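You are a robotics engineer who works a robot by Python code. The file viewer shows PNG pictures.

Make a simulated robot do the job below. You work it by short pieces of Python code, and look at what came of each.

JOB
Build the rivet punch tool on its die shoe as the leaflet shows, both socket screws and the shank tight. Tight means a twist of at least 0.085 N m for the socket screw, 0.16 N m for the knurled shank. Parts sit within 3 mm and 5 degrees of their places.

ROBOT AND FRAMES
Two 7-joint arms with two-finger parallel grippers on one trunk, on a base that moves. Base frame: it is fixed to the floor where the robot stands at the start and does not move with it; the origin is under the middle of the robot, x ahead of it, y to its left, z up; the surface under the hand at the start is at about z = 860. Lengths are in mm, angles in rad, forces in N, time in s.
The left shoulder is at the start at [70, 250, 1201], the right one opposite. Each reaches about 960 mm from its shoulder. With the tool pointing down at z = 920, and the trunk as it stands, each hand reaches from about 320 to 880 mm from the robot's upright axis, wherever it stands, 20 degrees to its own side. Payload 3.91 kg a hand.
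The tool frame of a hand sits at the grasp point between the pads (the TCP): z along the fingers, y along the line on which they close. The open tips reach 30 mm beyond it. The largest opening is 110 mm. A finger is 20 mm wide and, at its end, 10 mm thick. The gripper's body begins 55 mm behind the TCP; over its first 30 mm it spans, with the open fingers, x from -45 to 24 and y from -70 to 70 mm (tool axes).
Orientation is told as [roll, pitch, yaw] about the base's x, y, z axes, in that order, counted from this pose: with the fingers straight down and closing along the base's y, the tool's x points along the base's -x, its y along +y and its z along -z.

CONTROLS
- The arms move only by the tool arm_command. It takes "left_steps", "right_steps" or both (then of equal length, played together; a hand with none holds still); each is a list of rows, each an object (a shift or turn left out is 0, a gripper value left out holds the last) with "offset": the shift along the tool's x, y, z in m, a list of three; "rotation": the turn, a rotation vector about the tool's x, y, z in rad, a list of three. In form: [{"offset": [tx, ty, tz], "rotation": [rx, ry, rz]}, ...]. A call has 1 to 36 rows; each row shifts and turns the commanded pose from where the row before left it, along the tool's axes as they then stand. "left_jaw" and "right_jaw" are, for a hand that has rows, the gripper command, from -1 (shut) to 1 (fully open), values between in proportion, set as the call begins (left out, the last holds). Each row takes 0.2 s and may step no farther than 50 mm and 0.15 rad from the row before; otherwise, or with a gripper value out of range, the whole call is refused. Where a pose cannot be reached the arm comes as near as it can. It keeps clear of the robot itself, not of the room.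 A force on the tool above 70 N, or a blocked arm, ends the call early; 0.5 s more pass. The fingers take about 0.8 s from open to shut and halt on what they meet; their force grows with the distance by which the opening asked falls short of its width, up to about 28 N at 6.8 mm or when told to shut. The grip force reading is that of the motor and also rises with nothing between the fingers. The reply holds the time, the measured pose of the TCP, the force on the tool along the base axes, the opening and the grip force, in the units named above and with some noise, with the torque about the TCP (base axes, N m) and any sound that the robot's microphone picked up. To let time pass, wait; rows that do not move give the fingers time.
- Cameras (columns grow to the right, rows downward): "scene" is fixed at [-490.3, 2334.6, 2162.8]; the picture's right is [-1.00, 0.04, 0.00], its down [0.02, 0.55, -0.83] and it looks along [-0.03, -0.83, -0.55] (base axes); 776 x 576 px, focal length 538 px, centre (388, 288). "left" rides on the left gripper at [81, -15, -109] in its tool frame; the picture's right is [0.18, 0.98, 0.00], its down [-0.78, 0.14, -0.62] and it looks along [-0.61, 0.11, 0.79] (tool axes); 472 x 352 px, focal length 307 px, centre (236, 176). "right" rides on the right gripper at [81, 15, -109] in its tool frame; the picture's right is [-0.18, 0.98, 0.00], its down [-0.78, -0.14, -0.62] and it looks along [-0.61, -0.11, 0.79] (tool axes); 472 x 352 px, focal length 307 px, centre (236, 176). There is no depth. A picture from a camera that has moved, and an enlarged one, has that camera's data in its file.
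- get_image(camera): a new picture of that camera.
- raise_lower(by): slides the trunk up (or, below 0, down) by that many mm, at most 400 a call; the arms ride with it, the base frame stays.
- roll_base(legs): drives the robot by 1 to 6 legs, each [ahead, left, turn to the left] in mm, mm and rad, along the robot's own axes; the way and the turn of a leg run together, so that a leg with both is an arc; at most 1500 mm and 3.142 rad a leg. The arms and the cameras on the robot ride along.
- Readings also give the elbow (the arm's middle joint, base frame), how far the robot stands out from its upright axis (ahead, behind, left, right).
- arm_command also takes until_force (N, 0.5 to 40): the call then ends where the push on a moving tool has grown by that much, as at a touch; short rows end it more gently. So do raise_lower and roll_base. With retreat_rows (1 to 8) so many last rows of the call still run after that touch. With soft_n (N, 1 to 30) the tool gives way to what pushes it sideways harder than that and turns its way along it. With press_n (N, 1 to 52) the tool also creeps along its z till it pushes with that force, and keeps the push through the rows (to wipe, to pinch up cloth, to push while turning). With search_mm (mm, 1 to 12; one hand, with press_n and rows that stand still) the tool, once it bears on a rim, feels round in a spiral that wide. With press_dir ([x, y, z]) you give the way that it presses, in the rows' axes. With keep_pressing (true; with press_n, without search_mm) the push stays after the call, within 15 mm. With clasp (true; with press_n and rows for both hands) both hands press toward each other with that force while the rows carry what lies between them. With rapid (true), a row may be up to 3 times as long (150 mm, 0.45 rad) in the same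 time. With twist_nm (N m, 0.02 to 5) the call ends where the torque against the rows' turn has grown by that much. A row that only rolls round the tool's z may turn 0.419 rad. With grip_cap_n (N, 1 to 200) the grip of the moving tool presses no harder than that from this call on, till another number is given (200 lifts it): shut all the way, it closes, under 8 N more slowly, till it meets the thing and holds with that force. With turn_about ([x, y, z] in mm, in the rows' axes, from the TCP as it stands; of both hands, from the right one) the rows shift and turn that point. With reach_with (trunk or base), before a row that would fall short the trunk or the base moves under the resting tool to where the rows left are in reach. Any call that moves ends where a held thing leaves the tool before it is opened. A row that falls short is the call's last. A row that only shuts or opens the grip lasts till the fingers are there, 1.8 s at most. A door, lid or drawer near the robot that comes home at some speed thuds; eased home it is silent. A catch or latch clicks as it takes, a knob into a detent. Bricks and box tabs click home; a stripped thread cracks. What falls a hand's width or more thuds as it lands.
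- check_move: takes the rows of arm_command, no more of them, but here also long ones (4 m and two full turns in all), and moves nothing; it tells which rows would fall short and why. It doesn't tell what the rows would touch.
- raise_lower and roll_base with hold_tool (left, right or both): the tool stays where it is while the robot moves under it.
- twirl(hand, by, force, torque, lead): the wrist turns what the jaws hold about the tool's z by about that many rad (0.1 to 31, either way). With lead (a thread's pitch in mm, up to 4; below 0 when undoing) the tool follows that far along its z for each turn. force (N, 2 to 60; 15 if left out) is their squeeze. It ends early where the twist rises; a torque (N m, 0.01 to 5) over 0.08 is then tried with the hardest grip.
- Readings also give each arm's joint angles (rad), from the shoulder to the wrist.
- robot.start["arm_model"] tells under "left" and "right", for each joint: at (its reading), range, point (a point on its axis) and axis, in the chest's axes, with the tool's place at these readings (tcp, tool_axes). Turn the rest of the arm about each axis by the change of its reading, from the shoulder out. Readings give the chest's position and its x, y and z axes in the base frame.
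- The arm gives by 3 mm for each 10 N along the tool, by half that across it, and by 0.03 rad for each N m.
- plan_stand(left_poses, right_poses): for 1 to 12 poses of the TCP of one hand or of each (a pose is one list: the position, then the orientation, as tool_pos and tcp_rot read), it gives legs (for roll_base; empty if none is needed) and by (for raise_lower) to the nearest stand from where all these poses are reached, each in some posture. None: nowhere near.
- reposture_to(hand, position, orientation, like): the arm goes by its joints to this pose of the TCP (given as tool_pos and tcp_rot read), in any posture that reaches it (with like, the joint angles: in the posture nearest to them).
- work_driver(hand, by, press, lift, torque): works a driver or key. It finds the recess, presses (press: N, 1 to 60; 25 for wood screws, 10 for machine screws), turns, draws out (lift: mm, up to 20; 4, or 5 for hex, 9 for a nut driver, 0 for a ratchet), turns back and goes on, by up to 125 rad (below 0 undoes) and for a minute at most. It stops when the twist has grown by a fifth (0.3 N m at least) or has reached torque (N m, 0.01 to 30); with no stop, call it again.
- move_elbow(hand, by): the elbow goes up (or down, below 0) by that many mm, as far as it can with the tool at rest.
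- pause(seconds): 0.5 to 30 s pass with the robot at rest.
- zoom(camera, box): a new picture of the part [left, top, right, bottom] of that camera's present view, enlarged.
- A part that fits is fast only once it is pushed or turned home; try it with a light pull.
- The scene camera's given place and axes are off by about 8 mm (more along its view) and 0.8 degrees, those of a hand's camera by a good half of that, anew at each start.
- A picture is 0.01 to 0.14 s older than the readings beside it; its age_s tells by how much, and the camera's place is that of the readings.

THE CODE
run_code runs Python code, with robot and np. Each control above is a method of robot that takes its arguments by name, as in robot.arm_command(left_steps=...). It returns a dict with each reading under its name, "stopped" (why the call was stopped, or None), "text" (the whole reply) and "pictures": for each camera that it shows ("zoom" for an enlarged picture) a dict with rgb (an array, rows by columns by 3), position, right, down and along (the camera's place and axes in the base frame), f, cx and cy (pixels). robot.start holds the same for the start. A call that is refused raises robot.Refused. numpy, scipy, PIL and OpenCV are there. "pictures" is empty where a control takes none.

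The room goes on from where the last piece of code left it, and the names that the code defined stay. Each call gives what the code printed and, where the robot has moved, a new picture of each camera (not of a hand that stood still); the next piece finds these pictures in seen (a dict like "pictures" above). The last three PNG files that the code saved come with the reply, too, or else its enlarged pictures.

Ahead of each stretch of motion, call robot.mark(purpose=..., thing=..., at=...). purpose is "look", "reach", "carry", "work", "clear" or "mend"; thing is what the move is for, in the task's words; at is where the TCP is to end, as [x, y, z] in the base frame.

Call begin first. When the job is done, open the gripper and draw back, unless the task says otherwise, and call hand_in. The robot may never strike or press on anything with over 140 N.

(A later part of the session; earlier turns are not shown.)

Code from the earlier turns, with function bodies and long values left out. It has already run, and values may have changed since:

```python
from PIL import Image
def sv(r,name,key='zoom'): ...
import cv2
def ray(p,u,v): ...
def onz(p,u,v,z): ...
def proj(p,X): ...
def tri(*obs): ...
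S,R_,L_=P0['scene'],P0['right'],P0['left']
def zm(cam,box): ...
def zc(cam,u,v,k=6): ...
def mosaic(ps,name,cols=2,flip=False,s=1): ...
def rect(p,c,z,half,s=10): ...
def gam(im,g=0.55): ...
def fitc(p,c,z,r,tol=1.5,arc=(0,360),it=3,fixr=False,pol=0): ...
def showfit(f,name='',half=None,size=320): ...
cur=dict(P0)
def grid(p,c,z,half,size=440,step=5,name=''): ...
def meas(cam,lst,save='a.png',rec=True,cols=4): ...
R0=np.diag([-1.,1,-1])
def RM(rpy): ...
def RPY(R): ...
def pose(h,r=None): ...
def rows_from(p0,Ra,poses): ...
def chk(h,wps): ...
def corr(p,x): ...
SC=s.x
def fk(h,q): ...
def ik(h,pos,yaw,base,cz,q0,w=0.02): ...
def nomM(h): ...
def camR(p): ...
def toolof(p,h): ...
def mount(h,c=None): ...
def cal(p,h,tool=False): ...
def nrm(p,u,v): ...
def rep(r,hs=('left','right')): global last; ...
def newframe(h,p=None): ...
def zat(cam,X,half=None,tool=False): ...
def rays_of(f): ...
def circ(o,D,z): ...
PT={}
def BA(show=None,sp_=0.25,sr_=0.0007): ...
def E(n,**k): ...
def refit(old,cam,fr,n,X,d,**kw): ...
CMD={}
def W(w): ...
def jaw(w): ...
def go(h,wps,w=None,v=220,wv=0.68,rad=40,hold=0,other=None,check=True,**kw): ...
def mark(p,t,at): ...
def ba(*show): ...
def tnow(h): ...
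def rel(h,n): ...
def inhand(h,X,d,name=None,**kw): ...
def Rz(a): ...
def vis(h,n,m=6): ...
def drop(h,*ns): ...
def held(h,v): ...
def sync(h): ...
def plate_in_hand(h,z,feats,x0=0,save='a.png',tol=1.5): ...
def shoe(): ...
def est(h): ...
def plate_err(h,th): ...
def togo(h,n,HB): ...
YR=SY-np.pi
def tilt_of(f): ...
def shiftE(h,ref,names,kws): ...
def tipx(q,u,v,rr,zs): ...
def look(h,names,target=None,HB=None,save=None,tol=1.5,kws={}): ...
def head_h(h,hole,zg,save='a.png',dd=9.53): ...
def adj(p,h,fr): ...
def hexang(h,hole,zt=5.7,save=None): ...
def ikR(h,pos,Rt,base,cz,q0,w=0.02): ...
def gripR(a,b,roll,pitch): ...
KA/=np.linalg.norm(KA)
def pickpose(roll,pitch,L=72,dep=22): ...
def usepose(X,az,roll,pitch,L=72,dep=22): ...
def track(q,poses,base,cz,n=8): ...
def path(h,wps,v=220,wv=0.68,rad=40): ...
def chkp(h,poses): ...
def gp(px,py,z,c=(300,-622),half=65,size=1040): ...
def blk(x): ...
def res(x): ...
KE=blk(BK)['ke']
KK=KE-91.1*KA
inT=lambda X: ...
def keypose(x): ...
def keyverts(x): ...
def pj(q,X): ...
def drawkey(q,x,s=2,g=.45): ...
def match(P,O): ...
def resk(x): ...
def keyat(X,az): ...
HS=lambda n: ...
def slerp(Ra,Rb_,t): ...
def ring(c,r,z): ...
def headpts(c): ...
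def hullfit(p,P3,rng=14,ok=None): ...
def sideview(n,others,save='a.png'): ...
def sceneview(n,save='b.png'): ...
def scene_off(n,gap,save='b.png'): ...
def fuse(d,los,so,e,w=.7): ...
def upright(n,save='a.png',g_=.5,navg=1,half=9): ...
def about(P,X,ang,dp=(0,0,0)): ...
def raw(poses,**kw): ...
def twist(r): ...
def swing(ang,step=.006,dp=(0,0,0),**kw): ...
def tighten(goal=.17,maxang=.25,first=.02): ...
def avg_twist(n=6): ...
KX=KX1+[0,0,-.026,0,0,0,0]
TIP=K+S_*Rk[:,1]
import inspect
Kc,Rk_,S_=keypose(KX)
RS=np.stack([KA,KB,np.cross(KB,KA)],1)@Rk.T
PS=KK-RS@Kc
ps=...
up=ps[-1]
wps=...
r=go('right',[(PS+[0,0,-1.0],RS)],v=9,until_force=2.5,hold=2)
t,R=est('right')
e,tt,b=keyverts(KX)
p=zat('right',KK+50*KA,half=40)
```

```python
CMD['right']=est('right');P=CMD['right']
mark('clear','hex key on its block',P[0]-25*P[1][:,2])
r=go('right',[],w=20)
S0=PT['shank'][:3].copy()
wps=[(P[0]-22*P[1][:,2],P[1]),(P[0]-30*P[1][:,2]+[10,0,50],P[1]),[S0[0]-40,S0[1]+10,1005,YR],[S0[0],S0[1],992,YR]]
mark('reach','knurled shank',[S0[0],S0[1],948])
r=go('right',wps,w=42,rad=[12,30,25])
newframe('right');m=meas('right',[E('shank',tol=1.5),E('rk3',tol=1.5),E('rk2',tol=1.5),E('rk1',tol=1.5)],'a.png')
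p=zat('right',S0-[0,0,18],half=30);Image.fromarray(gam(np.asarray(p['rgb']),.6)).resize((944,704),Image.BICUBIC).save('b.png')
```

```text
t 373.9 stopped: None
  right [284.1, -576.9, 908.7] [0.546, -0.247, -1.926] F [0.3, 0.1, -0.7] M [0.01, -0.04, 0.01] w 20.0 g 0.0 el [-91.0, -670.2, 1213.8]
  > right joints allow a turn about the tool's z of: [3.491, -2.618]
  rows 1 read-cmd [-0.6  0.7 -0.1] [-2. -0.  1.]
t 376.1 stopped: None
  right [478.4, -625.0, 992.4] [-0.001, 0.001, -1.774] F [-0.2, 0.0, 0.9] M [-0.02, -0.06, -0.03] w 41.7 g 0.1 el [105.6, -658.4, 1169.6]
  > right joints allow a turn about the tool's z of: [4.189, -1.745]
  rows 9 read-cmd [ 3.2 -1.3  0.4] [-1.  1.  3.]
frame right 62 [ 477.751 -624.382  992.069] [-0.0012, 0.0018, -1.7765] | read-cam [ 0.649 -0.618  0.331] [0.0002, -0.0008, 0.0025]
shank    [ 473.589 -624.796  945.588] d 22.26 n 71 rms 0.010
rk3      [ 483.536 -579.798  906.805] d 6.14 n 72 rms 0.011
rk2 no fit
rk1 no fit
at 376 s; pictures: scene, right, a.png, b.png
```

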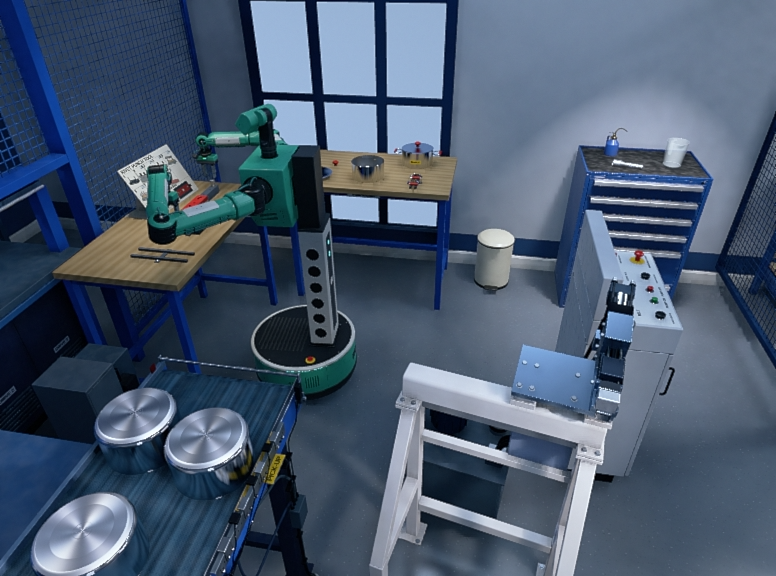

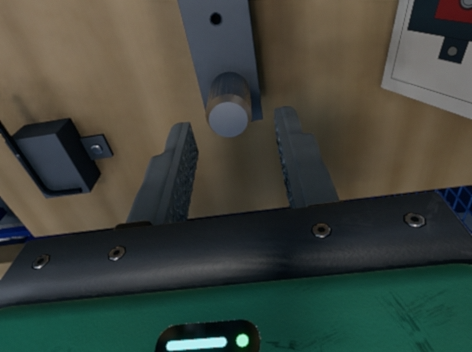

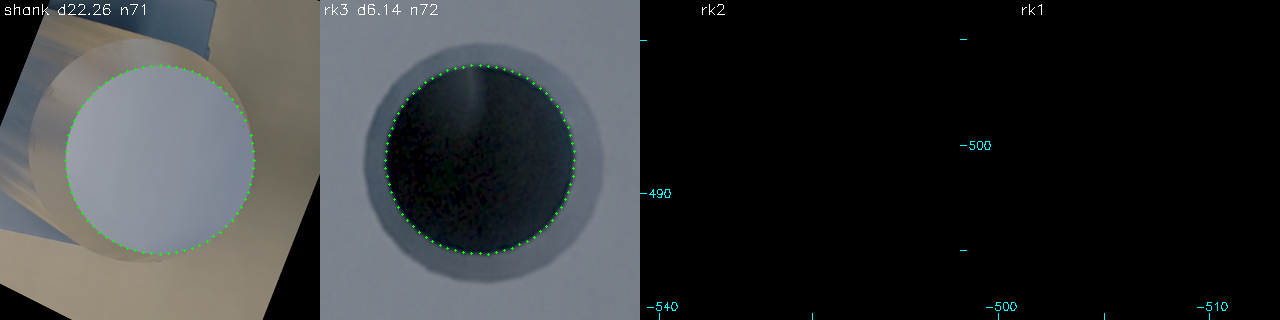

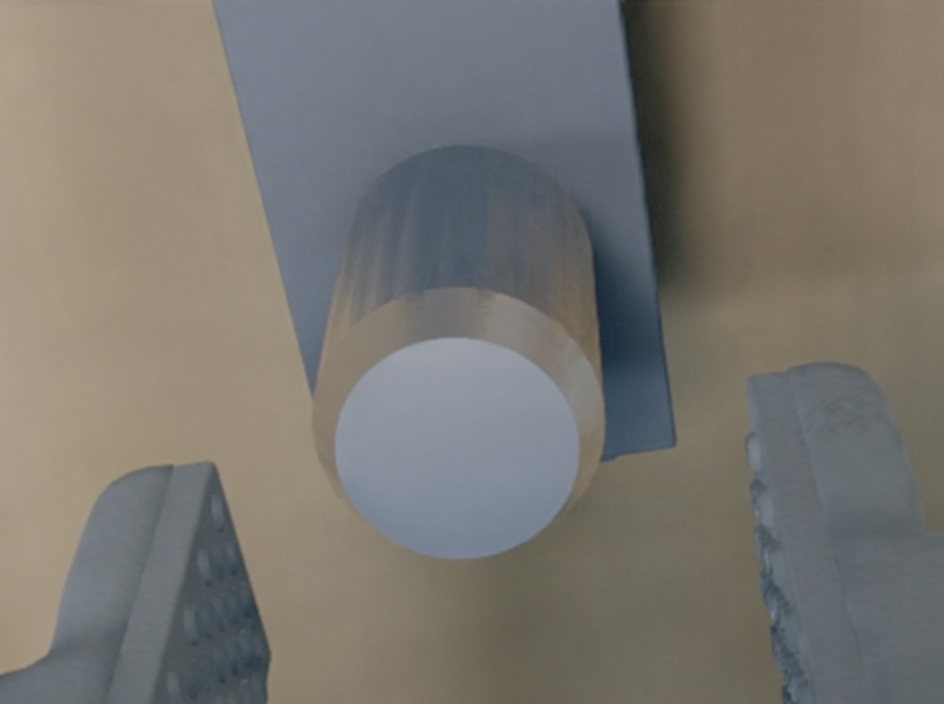

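```python
ba('shank','rk3');print(rel('right','shank'),tnow('right')[0],CMD['right'][0])
r=robot.zoom(camera='right',box=[0,100,150,212]);Image.fromarray(gam(np.asarray(r['pictures']['zoom']['rgb']),.55)).resize((944,704),Image.BICUBIC).save('a.png')
p=zat('right',S0-[0,0,18],half=30)
f=fitc(p,[474,-624.5,907],906.8,13,tol=1.5);print(f['c'],f['r']*2,f['n'])
f2=fitc(p,[474,-624.5,942],942,13,tol=1.5);print(f2['c'],f2['r']*2,f2['n'])
mosaic([showfit(f,'base'),showfit(f2,'ch')],'b.png')
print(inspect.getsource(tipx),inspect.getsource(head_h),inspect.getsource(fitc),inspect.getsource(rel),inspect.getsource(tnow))
```

```text
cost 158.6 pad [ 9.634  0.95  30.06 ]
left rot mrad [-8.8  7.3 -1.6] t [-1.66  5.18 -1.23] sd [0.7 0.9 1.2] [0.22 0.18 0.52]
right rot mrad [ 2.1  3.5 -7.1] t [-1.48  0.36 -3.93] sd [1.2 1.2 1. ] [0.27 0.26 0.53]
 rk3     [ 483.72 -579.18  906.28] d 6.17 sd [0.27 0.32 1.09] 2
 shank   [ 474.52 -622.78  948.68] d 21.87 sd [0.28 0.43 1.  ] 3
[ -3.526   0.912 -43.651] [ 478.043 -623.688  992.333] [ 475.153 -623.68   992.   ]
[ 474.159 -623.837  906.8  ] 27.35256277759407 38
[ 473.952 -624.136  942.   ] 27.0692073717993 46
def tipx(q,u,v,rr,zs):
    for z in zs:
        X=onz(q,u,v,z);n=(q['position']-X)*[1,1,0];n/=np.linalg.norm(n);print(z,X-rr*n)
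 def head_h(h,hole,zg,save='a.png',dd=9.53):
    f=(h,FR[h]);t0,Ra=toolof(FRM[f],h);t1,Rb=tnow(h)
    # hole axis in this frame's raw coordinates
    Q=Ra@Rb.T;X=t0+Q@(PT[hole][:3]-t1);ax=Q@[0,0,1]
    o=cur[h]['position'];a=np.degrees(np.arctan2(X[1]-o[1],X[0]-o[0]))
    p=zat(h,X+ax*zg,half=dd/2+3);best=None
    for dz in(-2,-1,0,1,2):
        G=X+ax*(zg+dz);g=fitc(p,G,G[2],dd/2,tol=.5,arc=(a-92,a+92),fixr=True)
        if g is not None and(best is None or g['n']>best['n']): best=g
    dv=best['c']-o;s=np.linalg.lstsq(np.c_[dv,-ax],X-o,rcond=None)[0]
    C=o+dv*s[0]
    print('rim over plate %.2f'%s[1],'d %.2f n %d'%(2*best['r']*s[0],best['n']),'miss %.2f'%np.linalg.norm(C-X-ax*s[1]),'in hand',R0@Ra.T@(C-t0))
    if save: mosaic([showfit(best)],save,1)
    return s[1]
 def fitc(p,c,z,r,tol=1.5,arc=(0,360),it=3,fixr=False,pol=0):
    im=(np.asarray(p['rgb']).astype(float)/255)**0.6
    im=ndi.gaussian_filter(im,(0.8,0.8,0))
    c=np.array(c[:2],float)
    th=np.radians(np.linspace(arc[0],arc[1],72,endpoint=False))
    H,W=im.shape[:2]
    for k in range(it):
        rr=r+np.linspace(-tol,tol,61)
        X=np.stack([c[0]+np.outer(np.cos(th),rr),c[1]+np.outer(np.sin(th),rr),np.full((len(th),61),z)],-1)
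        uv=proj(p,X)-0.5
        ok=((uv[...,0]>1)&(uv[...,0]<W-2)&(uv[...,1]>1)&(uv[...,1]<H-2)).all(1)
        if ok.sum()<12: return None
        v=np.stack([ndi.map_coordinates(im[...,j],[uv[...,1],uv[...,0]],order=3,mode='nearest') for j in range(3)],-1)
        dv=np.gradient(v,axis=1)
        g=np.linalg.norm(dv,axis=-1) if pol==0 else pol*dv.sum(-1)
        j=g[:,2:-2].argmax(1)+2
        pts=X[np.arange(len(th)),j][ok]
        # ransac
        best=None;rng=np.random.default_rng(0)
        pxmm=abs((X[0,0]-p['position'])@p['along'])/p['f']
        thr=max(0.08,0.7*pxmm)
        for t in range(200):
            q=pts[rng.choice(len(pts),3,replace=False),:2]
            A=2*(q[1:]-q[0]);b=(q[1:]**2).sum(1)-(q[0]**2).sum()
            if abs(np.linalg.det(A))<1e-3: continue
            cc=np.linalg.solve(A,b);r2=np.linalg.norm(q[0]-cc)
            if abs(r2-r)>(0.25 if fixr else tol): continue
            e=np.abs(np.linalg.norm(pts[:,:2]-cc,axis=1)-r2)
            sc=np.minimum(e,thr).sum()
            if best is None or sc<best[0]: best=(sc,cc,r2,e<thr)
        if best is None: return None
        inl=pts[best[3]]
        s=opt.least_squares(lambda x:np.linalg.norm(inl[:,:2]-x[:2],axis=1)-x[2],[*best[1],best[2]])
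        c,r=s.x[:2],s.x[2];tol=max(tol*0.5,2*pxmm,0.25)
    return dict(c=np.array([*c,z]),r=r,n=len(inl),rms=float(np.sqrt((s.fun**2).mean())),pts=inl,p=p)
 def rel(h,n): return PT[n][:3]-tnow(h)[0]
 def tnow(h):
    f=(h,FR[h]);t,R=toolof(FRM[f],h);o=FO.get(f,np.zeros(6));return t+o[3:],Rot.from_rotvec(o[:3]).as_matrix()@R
at 376 s; pictures: a.png, b.png
```

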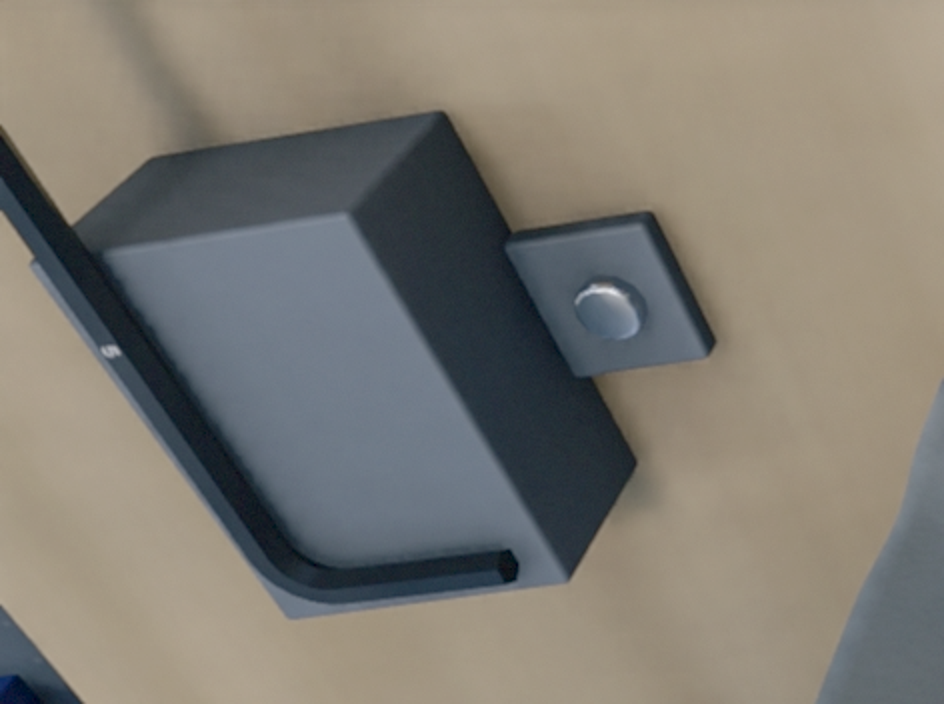

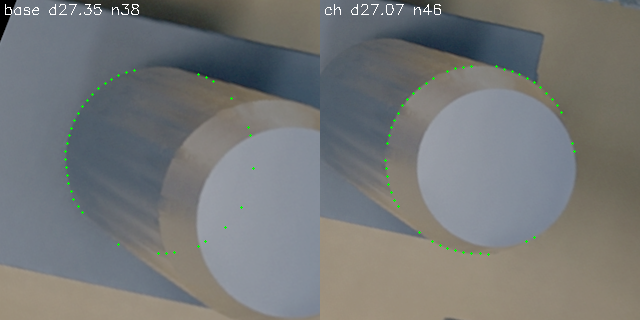

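```python
c=CMD['right'][0]
r=go('right',[[c[0]-2.4,c[1]+.5,957,YR]],v=110)
newframe('right');PT['shank'][:4]=[474.3,-623.3,947.4,11.0]
m=meas('right',[E('shank',tol=1.5),E('rk3',tol=1.5)],'a.png');ba('shank','rk3');print(rel('right','shank'),tnow('right')[0],CMD['right'][0])
```

```text
t 377.3 stopped: None
  right [473.9, -623.0, 957.3] [0.001, 0.0, -1.776] F [1.5, -0.2, 0.6] M [0.01, -0.01, 0.0] w 41.7 g 0.0 el [104.5, -657.6, 1163.5]
  > right joints allow a turn about the tool's z of: [4.189, -1.745]
  rows 4 read-cmd [1.1 0.2 0.3] [1. 0. 1.]
frame right 63 [ 474.526 -625.073  957.136] [0.0032, -0.001, -1.7768] | read-cam [-0.626  2.073  0.164] [-0.0022, 0.001, 0.0008]
shank    [ 475.14  -624.926  947.4  ] d 22.13 n 72 rms 0.013
rk3      [ 484.755 -580.552  906.278] d 6.18 n 72 rms 0.010
cost 164.0 pad [ 9.636  0.963 30.06 ]
left rot mrad [-8.8  7.3 -1.7] t [-1.64  5.17 -1.26] sd [0.7 0.9 1.2] [0.22 0.18 0.52]
right rot mrad [ 2.1  3.4 -7.3] t [-1.43  0.34 -3.97] sd [1.2 1.2 1. ] [0.27 0.26 0.53]
 rk3     [ 483.82 -579.36  906.17] d 6.18 sd [0.26 0.3  1.03] 3
 shank   [ 474.61 -622.91  948.72] d 21.87 sd [0.27 0.41 0.91] 4
[ 0.96   1.017 -8.309] [ 473.65  -623.924  957.024] [ 472.753 -623.18   957.   ]
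at 377 s; pictures: scene, right, a.png
```

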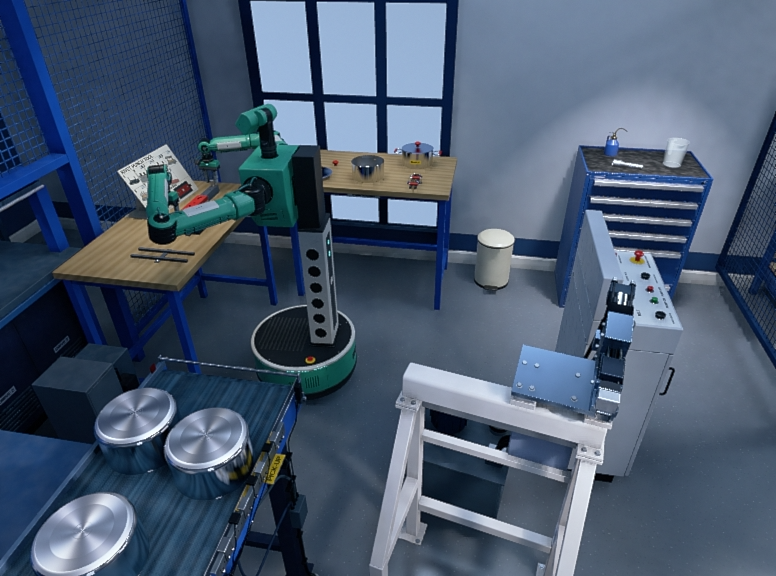

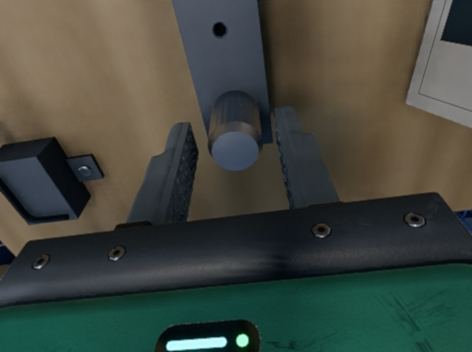

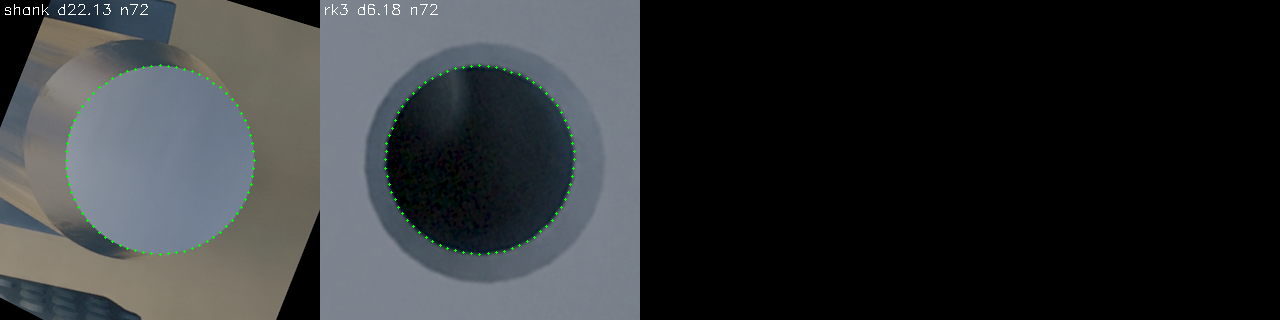

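```python
p=zat('right',[475,-624.5,910],half=18);o=cur['right']['position'];a=np.degrees(np.arctan2(o[1]+624.5,o[0]-475))
t0,Ra=toolof(cur['right'],'right');ims=[]
for z in (905.8,906.5,907.2):
    f=fitc(p,[475.3,-624.5,z],z,13.6,tol=1.2,arc=(a-78,a+78));print(z,f['c']-t0,2*f['r'],f['n'],f['rms'])
ims.append(showfit(f,'base'))
p=zat('right',[475,-624.5,945],half=18)
for z in (944,945,946):
    f=fitc(p,[475.3,-624.5,z],z,13.6,tol=1.0,arc=(a-110,a+110));print(z,f['c']-t0,2*f['r'],f['n'],f['rms'])
ims.append(showfit(f,'ch'))
for z in (947,948,949):
    f=fitc(p,[475.3,-624.5,z],z,11,tol=1.0);print(z,f['c']-t0,2*f['r'],f['n'],f['rms'])
mosaic(ims,'a.png');print(RPY(Ra))
```

```text
905.8 [  0.74    0.251 -51.336] 27.133248407310788 67 0.02269964774080448
906.5 [  0.867   0.569 -50.636] 27.01758977436841 67 0.022921577279527334
907.2 [  0.994   0.888 -49.936] 26.90205506657688 67 0.02222135225551726
944 [  1.039   1.159 -13.136] 26.695901740226482 59 0.03102667621011916
945 [  1.276   1.746 -12.136] 26.485543902017138 58 0.02922358574943956
946 [  1.511   2.329 -11.136] 26.274389557281747 58 0.029332276136247497
947 [  0.513  -0.091 -10.136] 22.22737394252219 72 0.01430340714120575
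948 [ 0.757  0.519 -9.136] 22.046891294767107 72 0.014412461854945019
949 [ 1.001  1.129 -8.136] 21.86667609199509 72 0.014162743288793436
[ 0.003 -0.001 -1.777]
at 377 s; pictures: a.png
```

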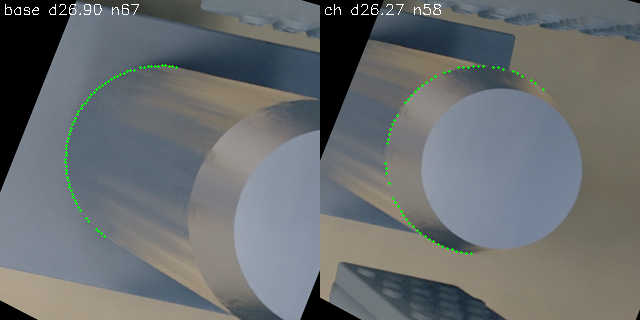

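```python
c=CMD['right'][0]
r=go('right',[[c[0]+1.1,c[1]+.6,946,YR]],v=60,w=36)
newframe('right')
f=inhand('right',np.array([0,0,2.]),22.03)
```

```text
t 378.4 stopped: None
  right [475.3, -622.4, 944.9] [0.001, 0.0, -1.776] F [0.7, -0.2, 0.4] M [-0.01, -0.02, 0.03] w 35.9 g 0.0 el [102.5, -654.5, 1155.5]
  > right joints allow a turn about the tool's z of: [4.189, -1.745]
  rows 3 read-cmd [ 1.4  0.2 -1.1] [1. 0. 1.]
frame right 64 [ 475.235 -623.625  946.556] [0.0018, -0.001, -1.7774] | read-cam [ 0.065  1.225 -1.656] [-0.0008, 0.001, 0.0014]
in hand (fwd,left,up): [ 1.082 -1.014  2.   ] d 22.23 n 72 by size [ 0.35  -0.869  3.007]
at 378 s; pictures: scene, right, 809_zoom.png
```

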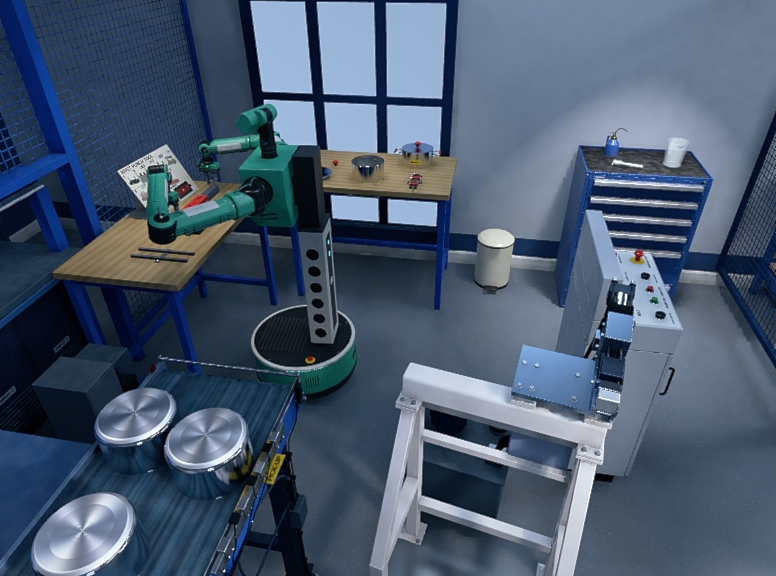

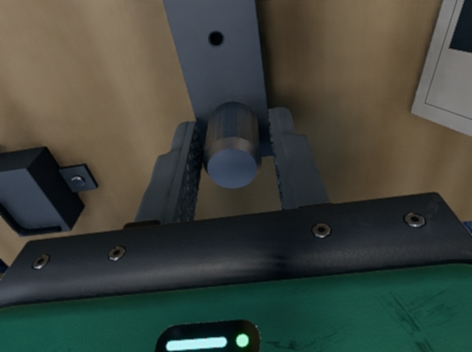

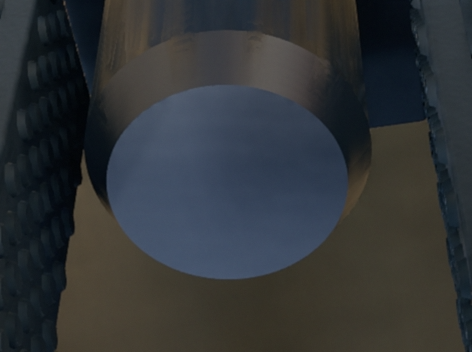

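```python
c=CMD['right'][0]
r=go('right',[[c[0]-.7,c[1],946,YR]],w=0,hold=2)
assert 22<r['right_width']<28
c=CMD['right'][0];T=PT['tC'][:3]
mark('carry','knurled shank to the centre hole of the top plate',[T[0],T[1],1043])
r=go('right',[[c[0],c[1],975,YR]],v=70)
assert abs(r['right_force'][2])<6
r=go('right',[[c[0],c[1],1020,YR],[465,-420,1085,YR],[T[0],T[1]-10,1082,YR],[T[0],T[1],1066,YR]],rad=[35,60,15])
newframe('right');f=inhand('right',np.array([0,0,3.]),22.03)
m=meas('right',[E('tC',tol=1.5),E('tB',tol=1.5),E('topL',tol=1.5)],'a.png')
```

```text
t 380.0 stopped: None
  right [474.5, -624.3, 946.3] [-0.001, 0.0, -1.776] F [0.3, 0.7, 0.5] M [-0.01, -0.02, 0.01] w 26.3 g 28.3 el [102.8, -659.0, 1157.0]
  > right joints allow a turn about the tool's z of: [4.189, -1.745]
  rows 3 read-cmd [ 1.3 -1.7  0.3] [-1.  0.  1.]
t 381.2 stopped: None
  right [475.0, -623.8, 976.1] [-0.001, 0.001, -1.776] F [-0.3, 0.4, -1.8] M [0.01, 0.04, 0.01] w 26.3 g 28.1 el [101.2, -658.2, 1161.9]
  > right joints allow a turn about the tool's z of: [4.189, -1.745]
  rows 4 read-cmd [ 1.8 -1.2  1.1] [-1.  1.  1.]
t 384.6 stopped: None
  right [457.8, -219.6, 1064.9] [-0.001, 0.0, -1.776] F [-0.2, -0.6, -1.8] M [0.0, 0.02, 0.0] w 26.3 g 28.3 el [282.8, -545.0, 1197.2]
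  > right joints allow a turn about the tool's z of: [3.142, -2.618]
  rows 12 read-cmd [ 0.2  1.8 -1.1] [-1.  0.  1.]
frame right 65 [ 458.524 -220.047 1065.007] [0.0018, 0.0008, -1.7768] | read-cam [-0.724  0.447 -0.107] [-0.0028, -0.0008, 0.0008]
in hand (fwd,left,up): [-0.139  0.151  3.   ] d 21.86 n 53 by size [0.492 0.033 2.126]
tC       [ 457.432 -220.826  987.84 ] d 10.18 n 53 rms 0.020
tB no fit
topL no fit
at 385 s; pictures: scene, right, a.png
```

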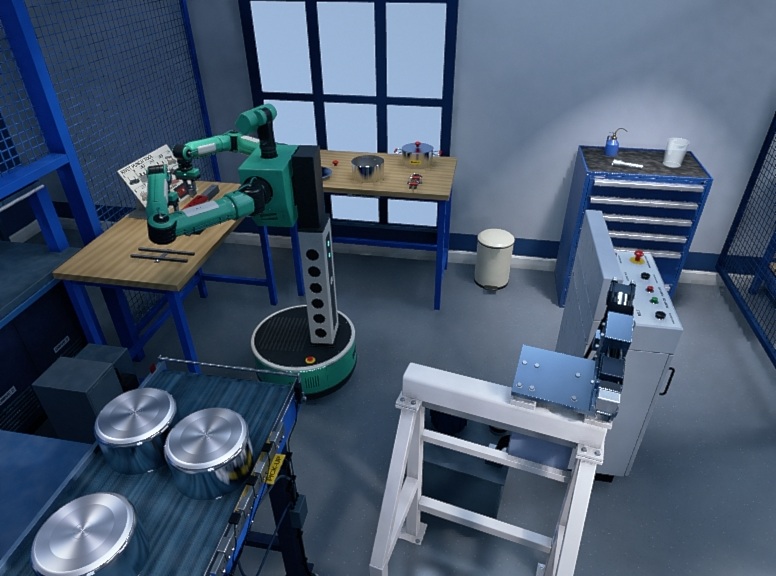

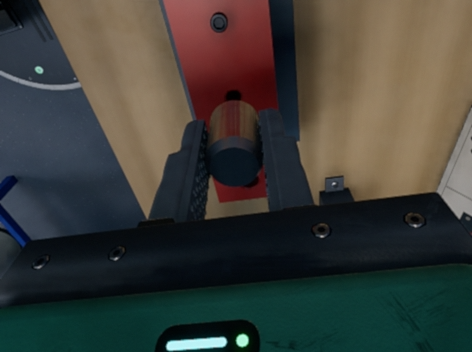

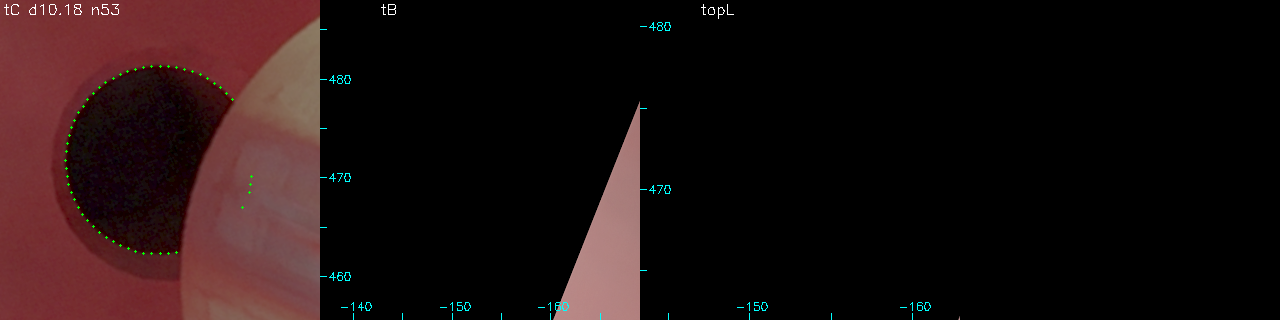

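```python
drop('right','tC')
t0,Ra=toolof(cur['right'],'right');o=cur['right']['position'];a=np.degrees(np.arctan2(o[1]-T[1],o[0]-T[0]))
p=zat('right',T,half=9)
fb=fitc(p,[457.4,-221.3,986.6],986.6,5.1,tol=.8,arc=(a-115,a+115));print('bore',fb['c'],2*fb['r'],fb['n'])
fc=fitc(p,[*fb['c'][:2],987.8],987.8,6.35,tol=.45,arc=(a-100,a+100));print('chamfer',fc['c'],2*fc['r'],fc['n'])
g1=inhand('right',np.array([0,0,-39.]),27.0,arc=(100,260),tol=1.);g2=inhand('right',np.array([0,0,2.7]),22.03,tol=.6)
p=zat('right',PT['tT'][:3]+[0,0,6],half=8)
fh=fitc(p,PT['tT'][:3]+[0,0,5.5],993.3,4.77,tol=.9,arc=(a+90,a+270));print('head',fh['c'],2*fh['r'],fh['n'])
mosaic([showfit(f) for f in (fb,fc,g1,g2,fh)],'a.png',cols=3)
print('tool',t0,RPY(Ra),'foot',t0+Ra@R0@g1['c'])
u,v=proj(corr(S,SC),T+[0,0,35]);p=corr(zc('scene',u,v),SC)
l=(T-p['position'])*[1,1,0];l/=np.linalg.norm(l);e=np.cross(l,[0,0,1])
def shankview(save='b.png'):
    u,v=proj(corr(S,SC),T+[0,0,35]);p=corr(zc('scene',u,v),SC)
    g=np.arange(-45,45,.1);zz=np.arange(75,-25,-.1)
    X=T+g[None,:,None]*e+zz[:,None,None]*np.array([0,0,1.]);uv=(proj(p,X)-.5).astype('float32')
    im=cv2.remap(np.asarray(p['rgb']).astype('uint8'),uv[...,0],uv[...,1],cv2.INTER_CUBIC);Image.fromarray(gam(im,.55)).save(save)
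shankview()
```

```text
bore [ 457.229 -221.316  986.6  ] 10.239999861442161 72
chamfer [ 457.233 -221.353  987.8  ] 12.762157349187301 70
in hand (fwd,left,up): [  0.033   0.132 -39.   ] d 27.09 n 71 by size [ -0.24    0.183 -38.478]
in hand (fwd,left,up): [0.086 0.105 2.7  ] d 21.92 n 57 by size [0.484 0.03  2.149]
head [ 466.751 -175.972  993.3  ] 9.730276250915436 72
tool [ 458.524 -220.047 1065.007] [ 0.002  0.001 -1.777] foot [ 458.723 -220.09  1026.007]
at 385 s; pictures: a.png, b.png
```

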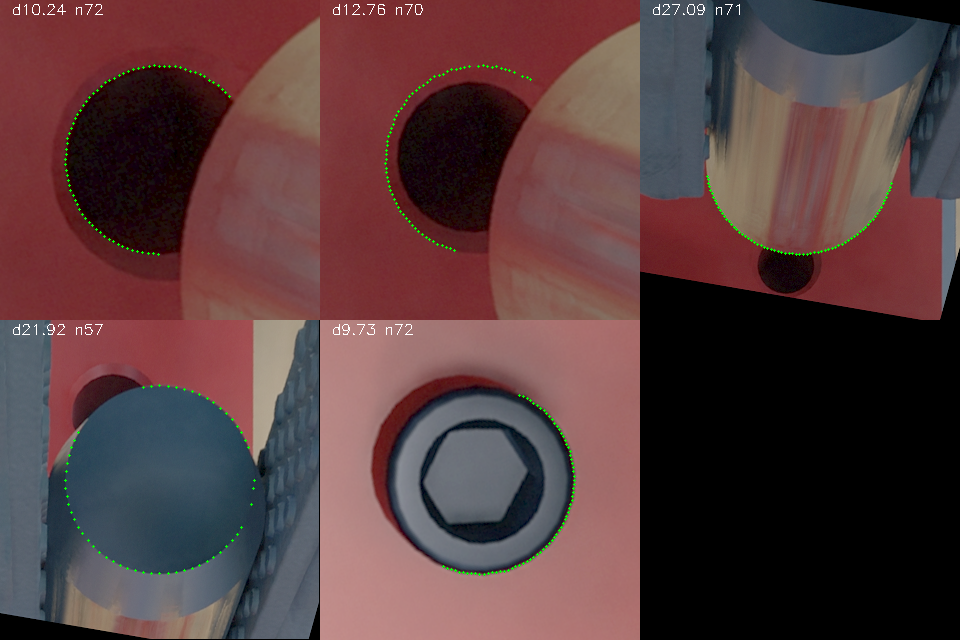

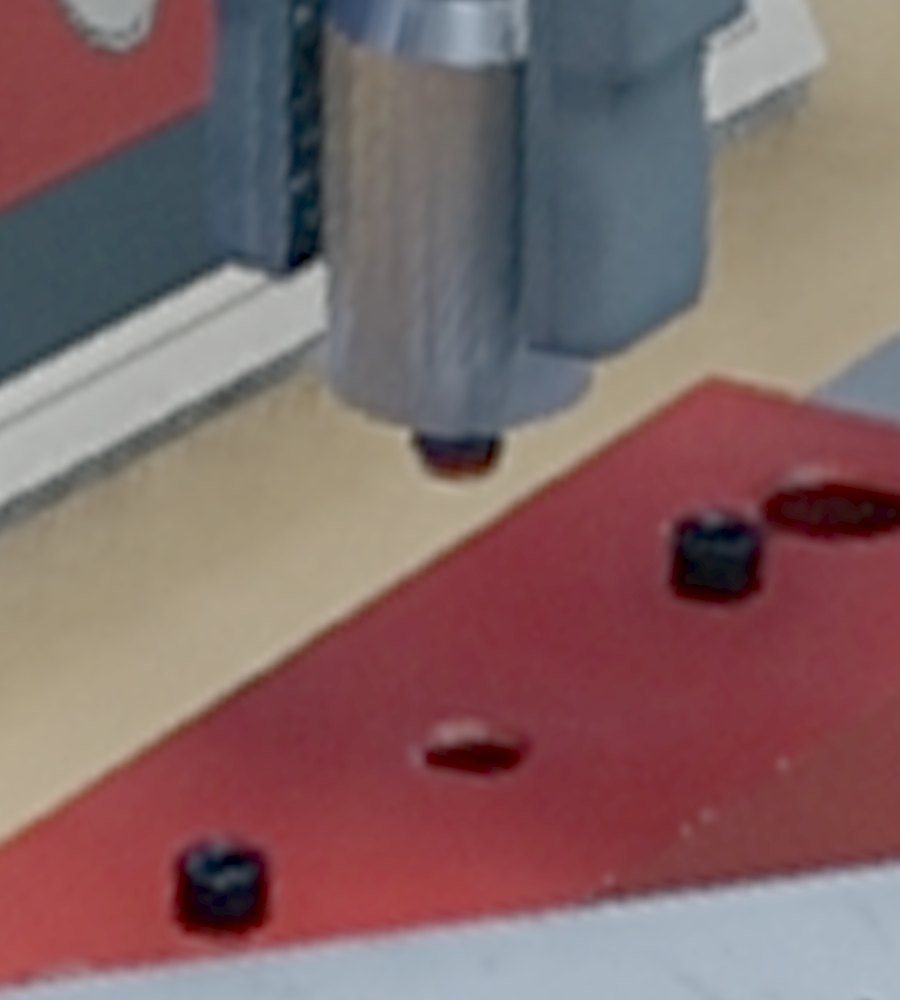

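```python
H2C=fb['c']-fh['c'];FOOT=np.array([0.,0.12,-39.])
c=CMD['right'][0]
r=go('right',[[c[0]-1.3,c[1]-.9,1039.5,YR]],v=80)
def shank_off():
    newframe('right');t0,Ra=toolof(cur['right'],'right')
    p=zat('right',PT['tT'][:3]+[0,0,6],half=8);best=None
    for dx,dy in((0,0),(1.2,0),(-1.2,0),(0,1.2),(0,-1.2),(1.2,1.2),(-1.2,-1.2),(1.2,-1.2),(-1.2,1.2)):
        f=fitc(p,fh['c']+[dx,dy,0],993.3,fh['r'],tol=.8,arc=(a+90,a+270),fixr=True)
        if f is not None and(best is None or f['n']>best['n']): best=f
    o=p['position'];cs=o+(best['c']-o)*fh['r']/best['r']
    foot=t0+Ra@R0@FOOT
    print('head',best['c'],2*best['r'],best['n'],'by size',cs);d1=best['c']+H2C-foot;d2=cs+H2C-foot;print('to go',d1,d2)
    mosaic([showfit(best)],'a.png',cols=1);shankview();return (d1+d2)/2
d=shank_off()
```

```text
t 385.7 stopped: None
  right [458.7, -222.2, 1039.1] [-0.001, 0.0, -1.776] F [-0.3, -0.8, -1.8] M [0.01, 0.0, 0.02] w 26.3 g 28.5 el [282.0, -544.0, 1185.2]
  > right joints allow a turn about the tool's z of: [3.142, -2.618]
  rows 4 read-cmd [ 2.4  0.1 -0.4] [-1.  0.  1.]
frame right 66 [ 456.166 -221.674 1038.559] [-0.0, 0.0017, -1.7779] | read-cam [ 2.534 -0.526  0.541] [-0.001, -0.0017, 0.0019]
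head [ 465.395 -175.676  993.3  ] 9.689426766645523 72 by size [ 465.303 -175.797  992.632]
to go [ -0.424   0.611 -12.959] [ -0.516   0.491 -13.626]
at 386 s; pictures: scene, right, a.png, b.png
```

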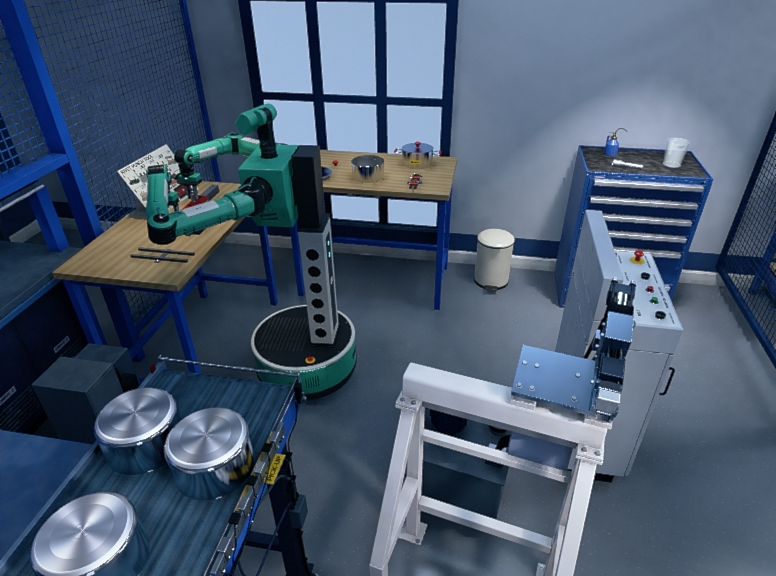

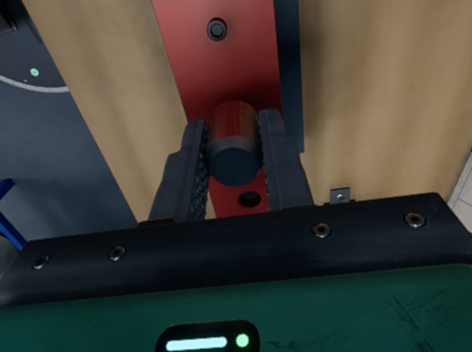

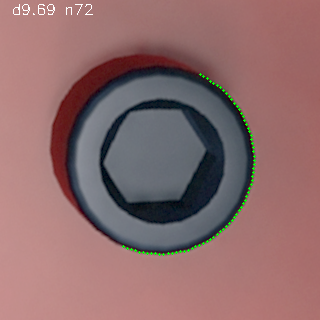

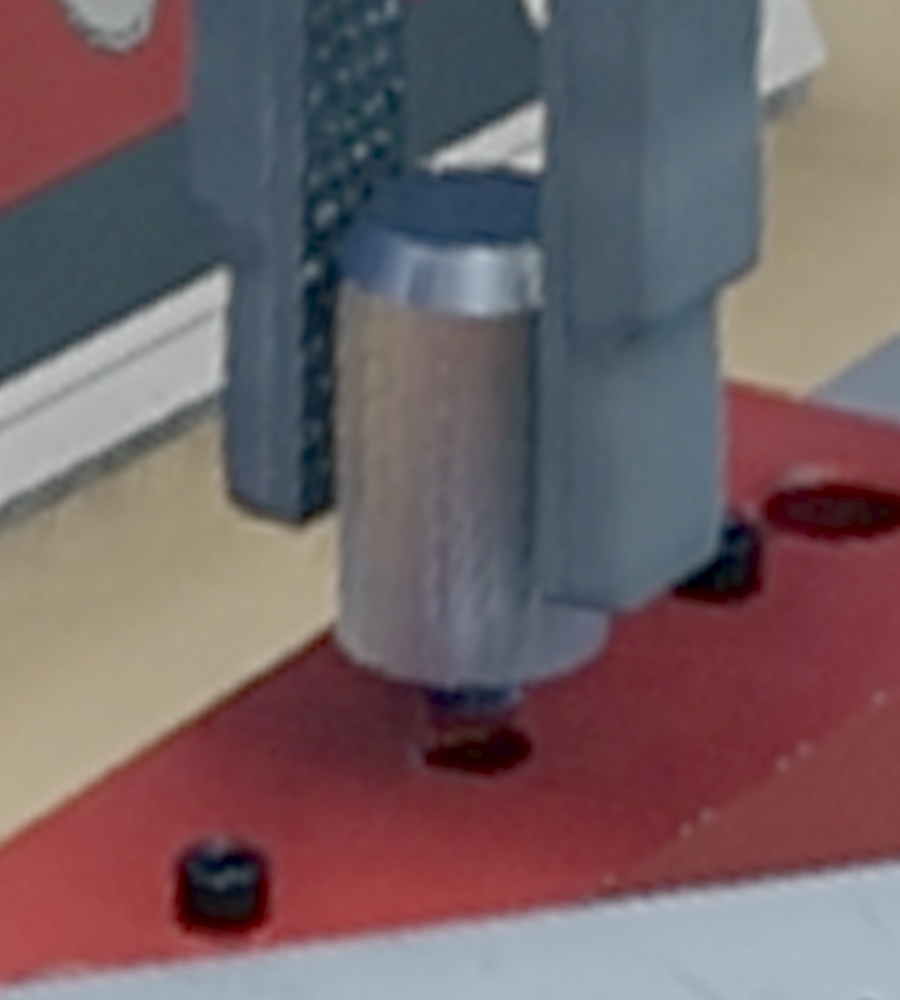

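```python
c=CMD['right'][0]
r=go('right',[[c[0]-.3,c[1]+.5,1037,YR],[c[0]-.3,c[1]+.5,1029,YR]],v=9,rad=1,until_force=4.5)
d=shank_off();g1=inhand('right',np.array([0,0,-39.]),27.0,arc=(100,260),tol=1.);g2=inhand('right',np.array([0,0,2.7]),22.03,tol=.6)
```

```text
t 387.6 stopped: stopped in row 7 (right hand): the force on the tool changed by as much as was asked; the commanded pose now lies on the row's line, as far along as the tool got
  right [456.6, -221.3, 1032.7] [-0.001, 0.001, -1.774] F [0.6, 2.4, -0.1] M [0.03, 0.0, 0.01] w 26.3 g 28.9 el [279.5, -545.7, 1179.2]
  > right joints allow a turn about the tool's z of: [3.142, -2.618]
  > stopped in row 7 (right hand): the force on the tool changed by as much as was asked; the commanded pose now lies on the row's line, as far along as the tool got
  rows 8 read-cmd [0.6 0.5 3.7] [-1.  1.  3.]
frame right 67 [ 456.269 -221.014 1033.218] [-0.0009, 0.0037, -1.7758] | read-cam [ 0.331 -0.286 -0.518] [-0.0001, -0.0027, 0.0018]
head [ 465.59  -176.212  993.3  ] 9.807937223843982 72 by size [ 465.761 -175.977  994.513]
to go [-0.313 -0.665 -7.618] [-0.142 -0.43  -6.405]
in hand (fwd,left,up): [ -0.041   0.14  -39.   ] d 26.94 n 71 by size [  0.124   0.109 -39.314]
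in hand (fwd,left,up): [0.053 0.102 2.7  ] d 21.93 n 57 by size [0.433 0.031 2.174]
at 388 s; pictures: scene, right, a.png, b.png
```

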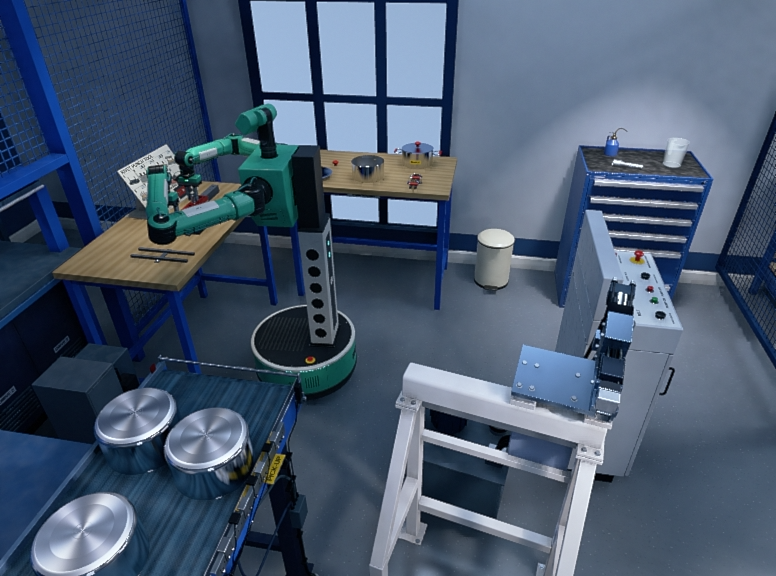

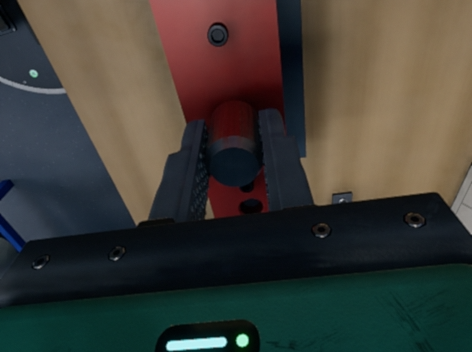

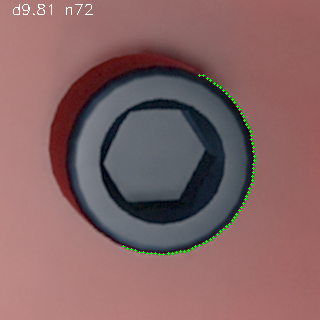

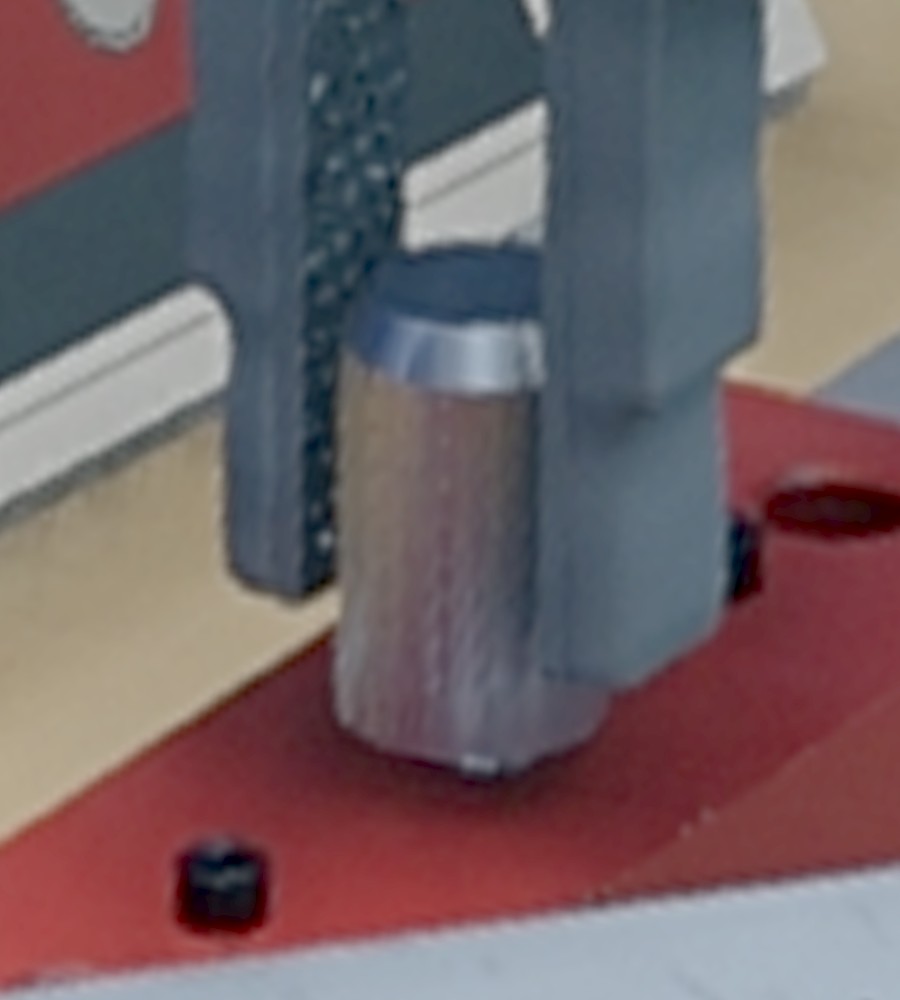

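```python
CMD['right']=est('right');P=CMD['right']
mark('work','screw the knurled shank into the top plate',P[0]-[0,0,5])
r=raw([(P[0]+[.1,.6,0],P[1])]*4,press_n=2.5)
d=shank_off()
```

```text
t 388.6 stopped: None
  right [456.6, -221.3, 1032.7] [-0.001, 0.001, -1.774] F [-0.1, 2.1, 2.4] M [0.08, 0.0, 0.04] w 26.3 g 27.7 el [276.5, -546.3, 1180.7]
  > right joints allow a turn about the tool's z of: [3.142, -2.618]
  mean F [-0.1, 2.52, 0.56]
frame right 68 [ 456.246 -221.015 1033.225] [-0.001, 0.0036, -1.776] | read-cam [ 0.354 -0.285 -0.525] [-0.0, -0.0026, 0.002]
head [ 465.566 -176.215  993.3  ] 9.810999534973385 72 by size [ 465.744 -175.971  994.56 ]
to go [-0.311 -0.664 -7.625] [-0.133 -0.421 -6.365]
at 389 s; pictures: scene, a.png, b.png
```

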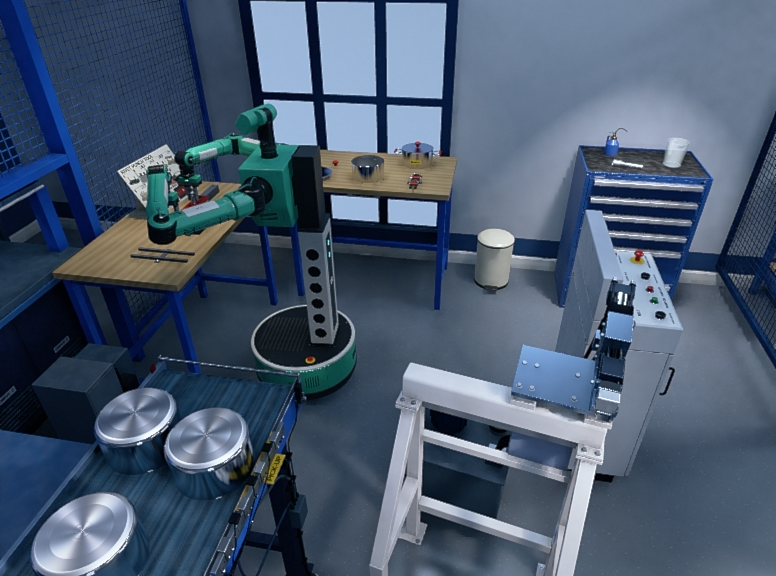

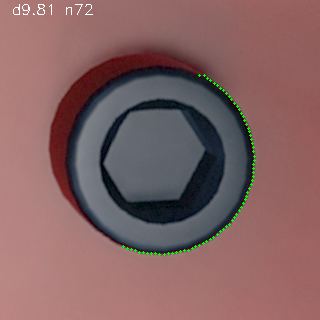

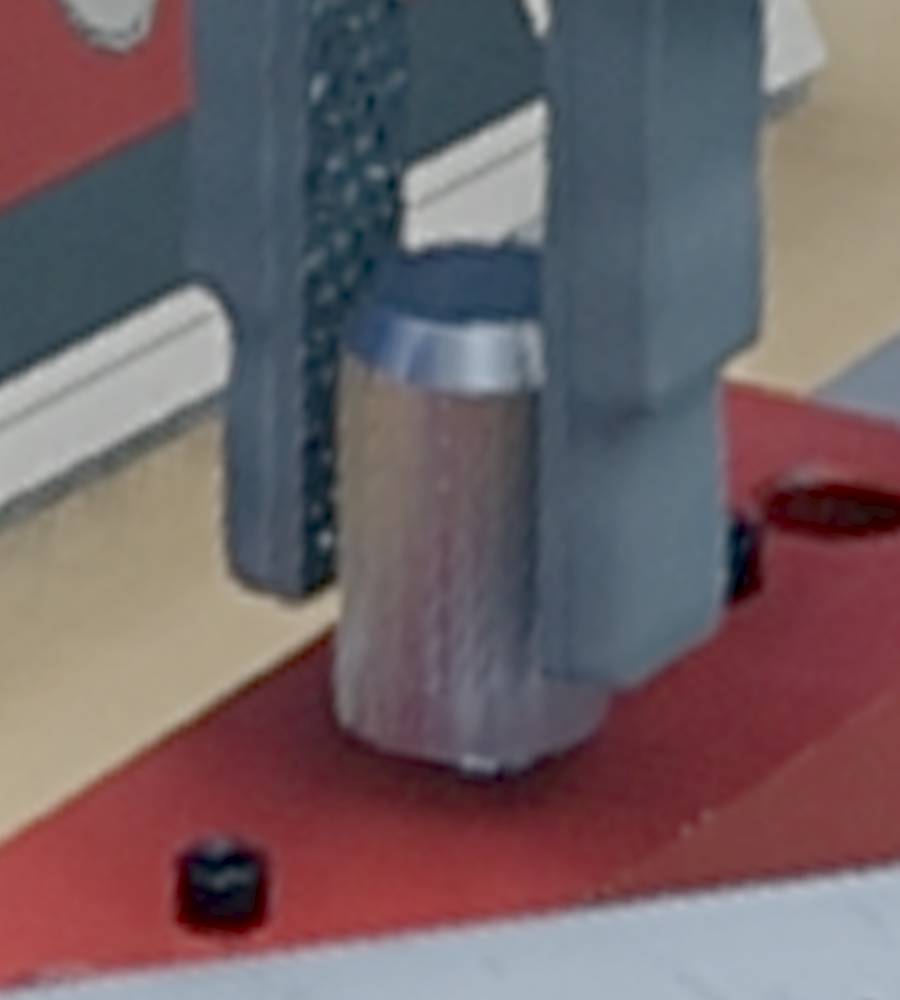

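```python
r=robot.twirl(hand='right',by=6.3,force=28,torque=.28,lead=1.5);rep(r,['right']);sync('right')
newframe('right');shankview()
print(cur['right']['position'])
```

```text
t 404.4 stopped: None
  right [457.2, -221.2, 1029.6] [-0.004, -0.006, -1.803] F [-0.5, 0.0, 0.7] M [-0.03, 0.01, -0.01] w 41.7 g 0.0 el [282.3, -539.8, 1156.4]
  > fingers rolled: 6.301
  > strokes: 4
frame right 69 [ 457.237 -223.281 1030.642] [-0.0044, -0.0059, -1.8026] | read-cam [-0.037  2.081 -1.042] [0.0004, -0.0001, -0.0004]
[ 490.722 -148.753 1143.079]
at 404 s; pictures: scene, right, b.png
```

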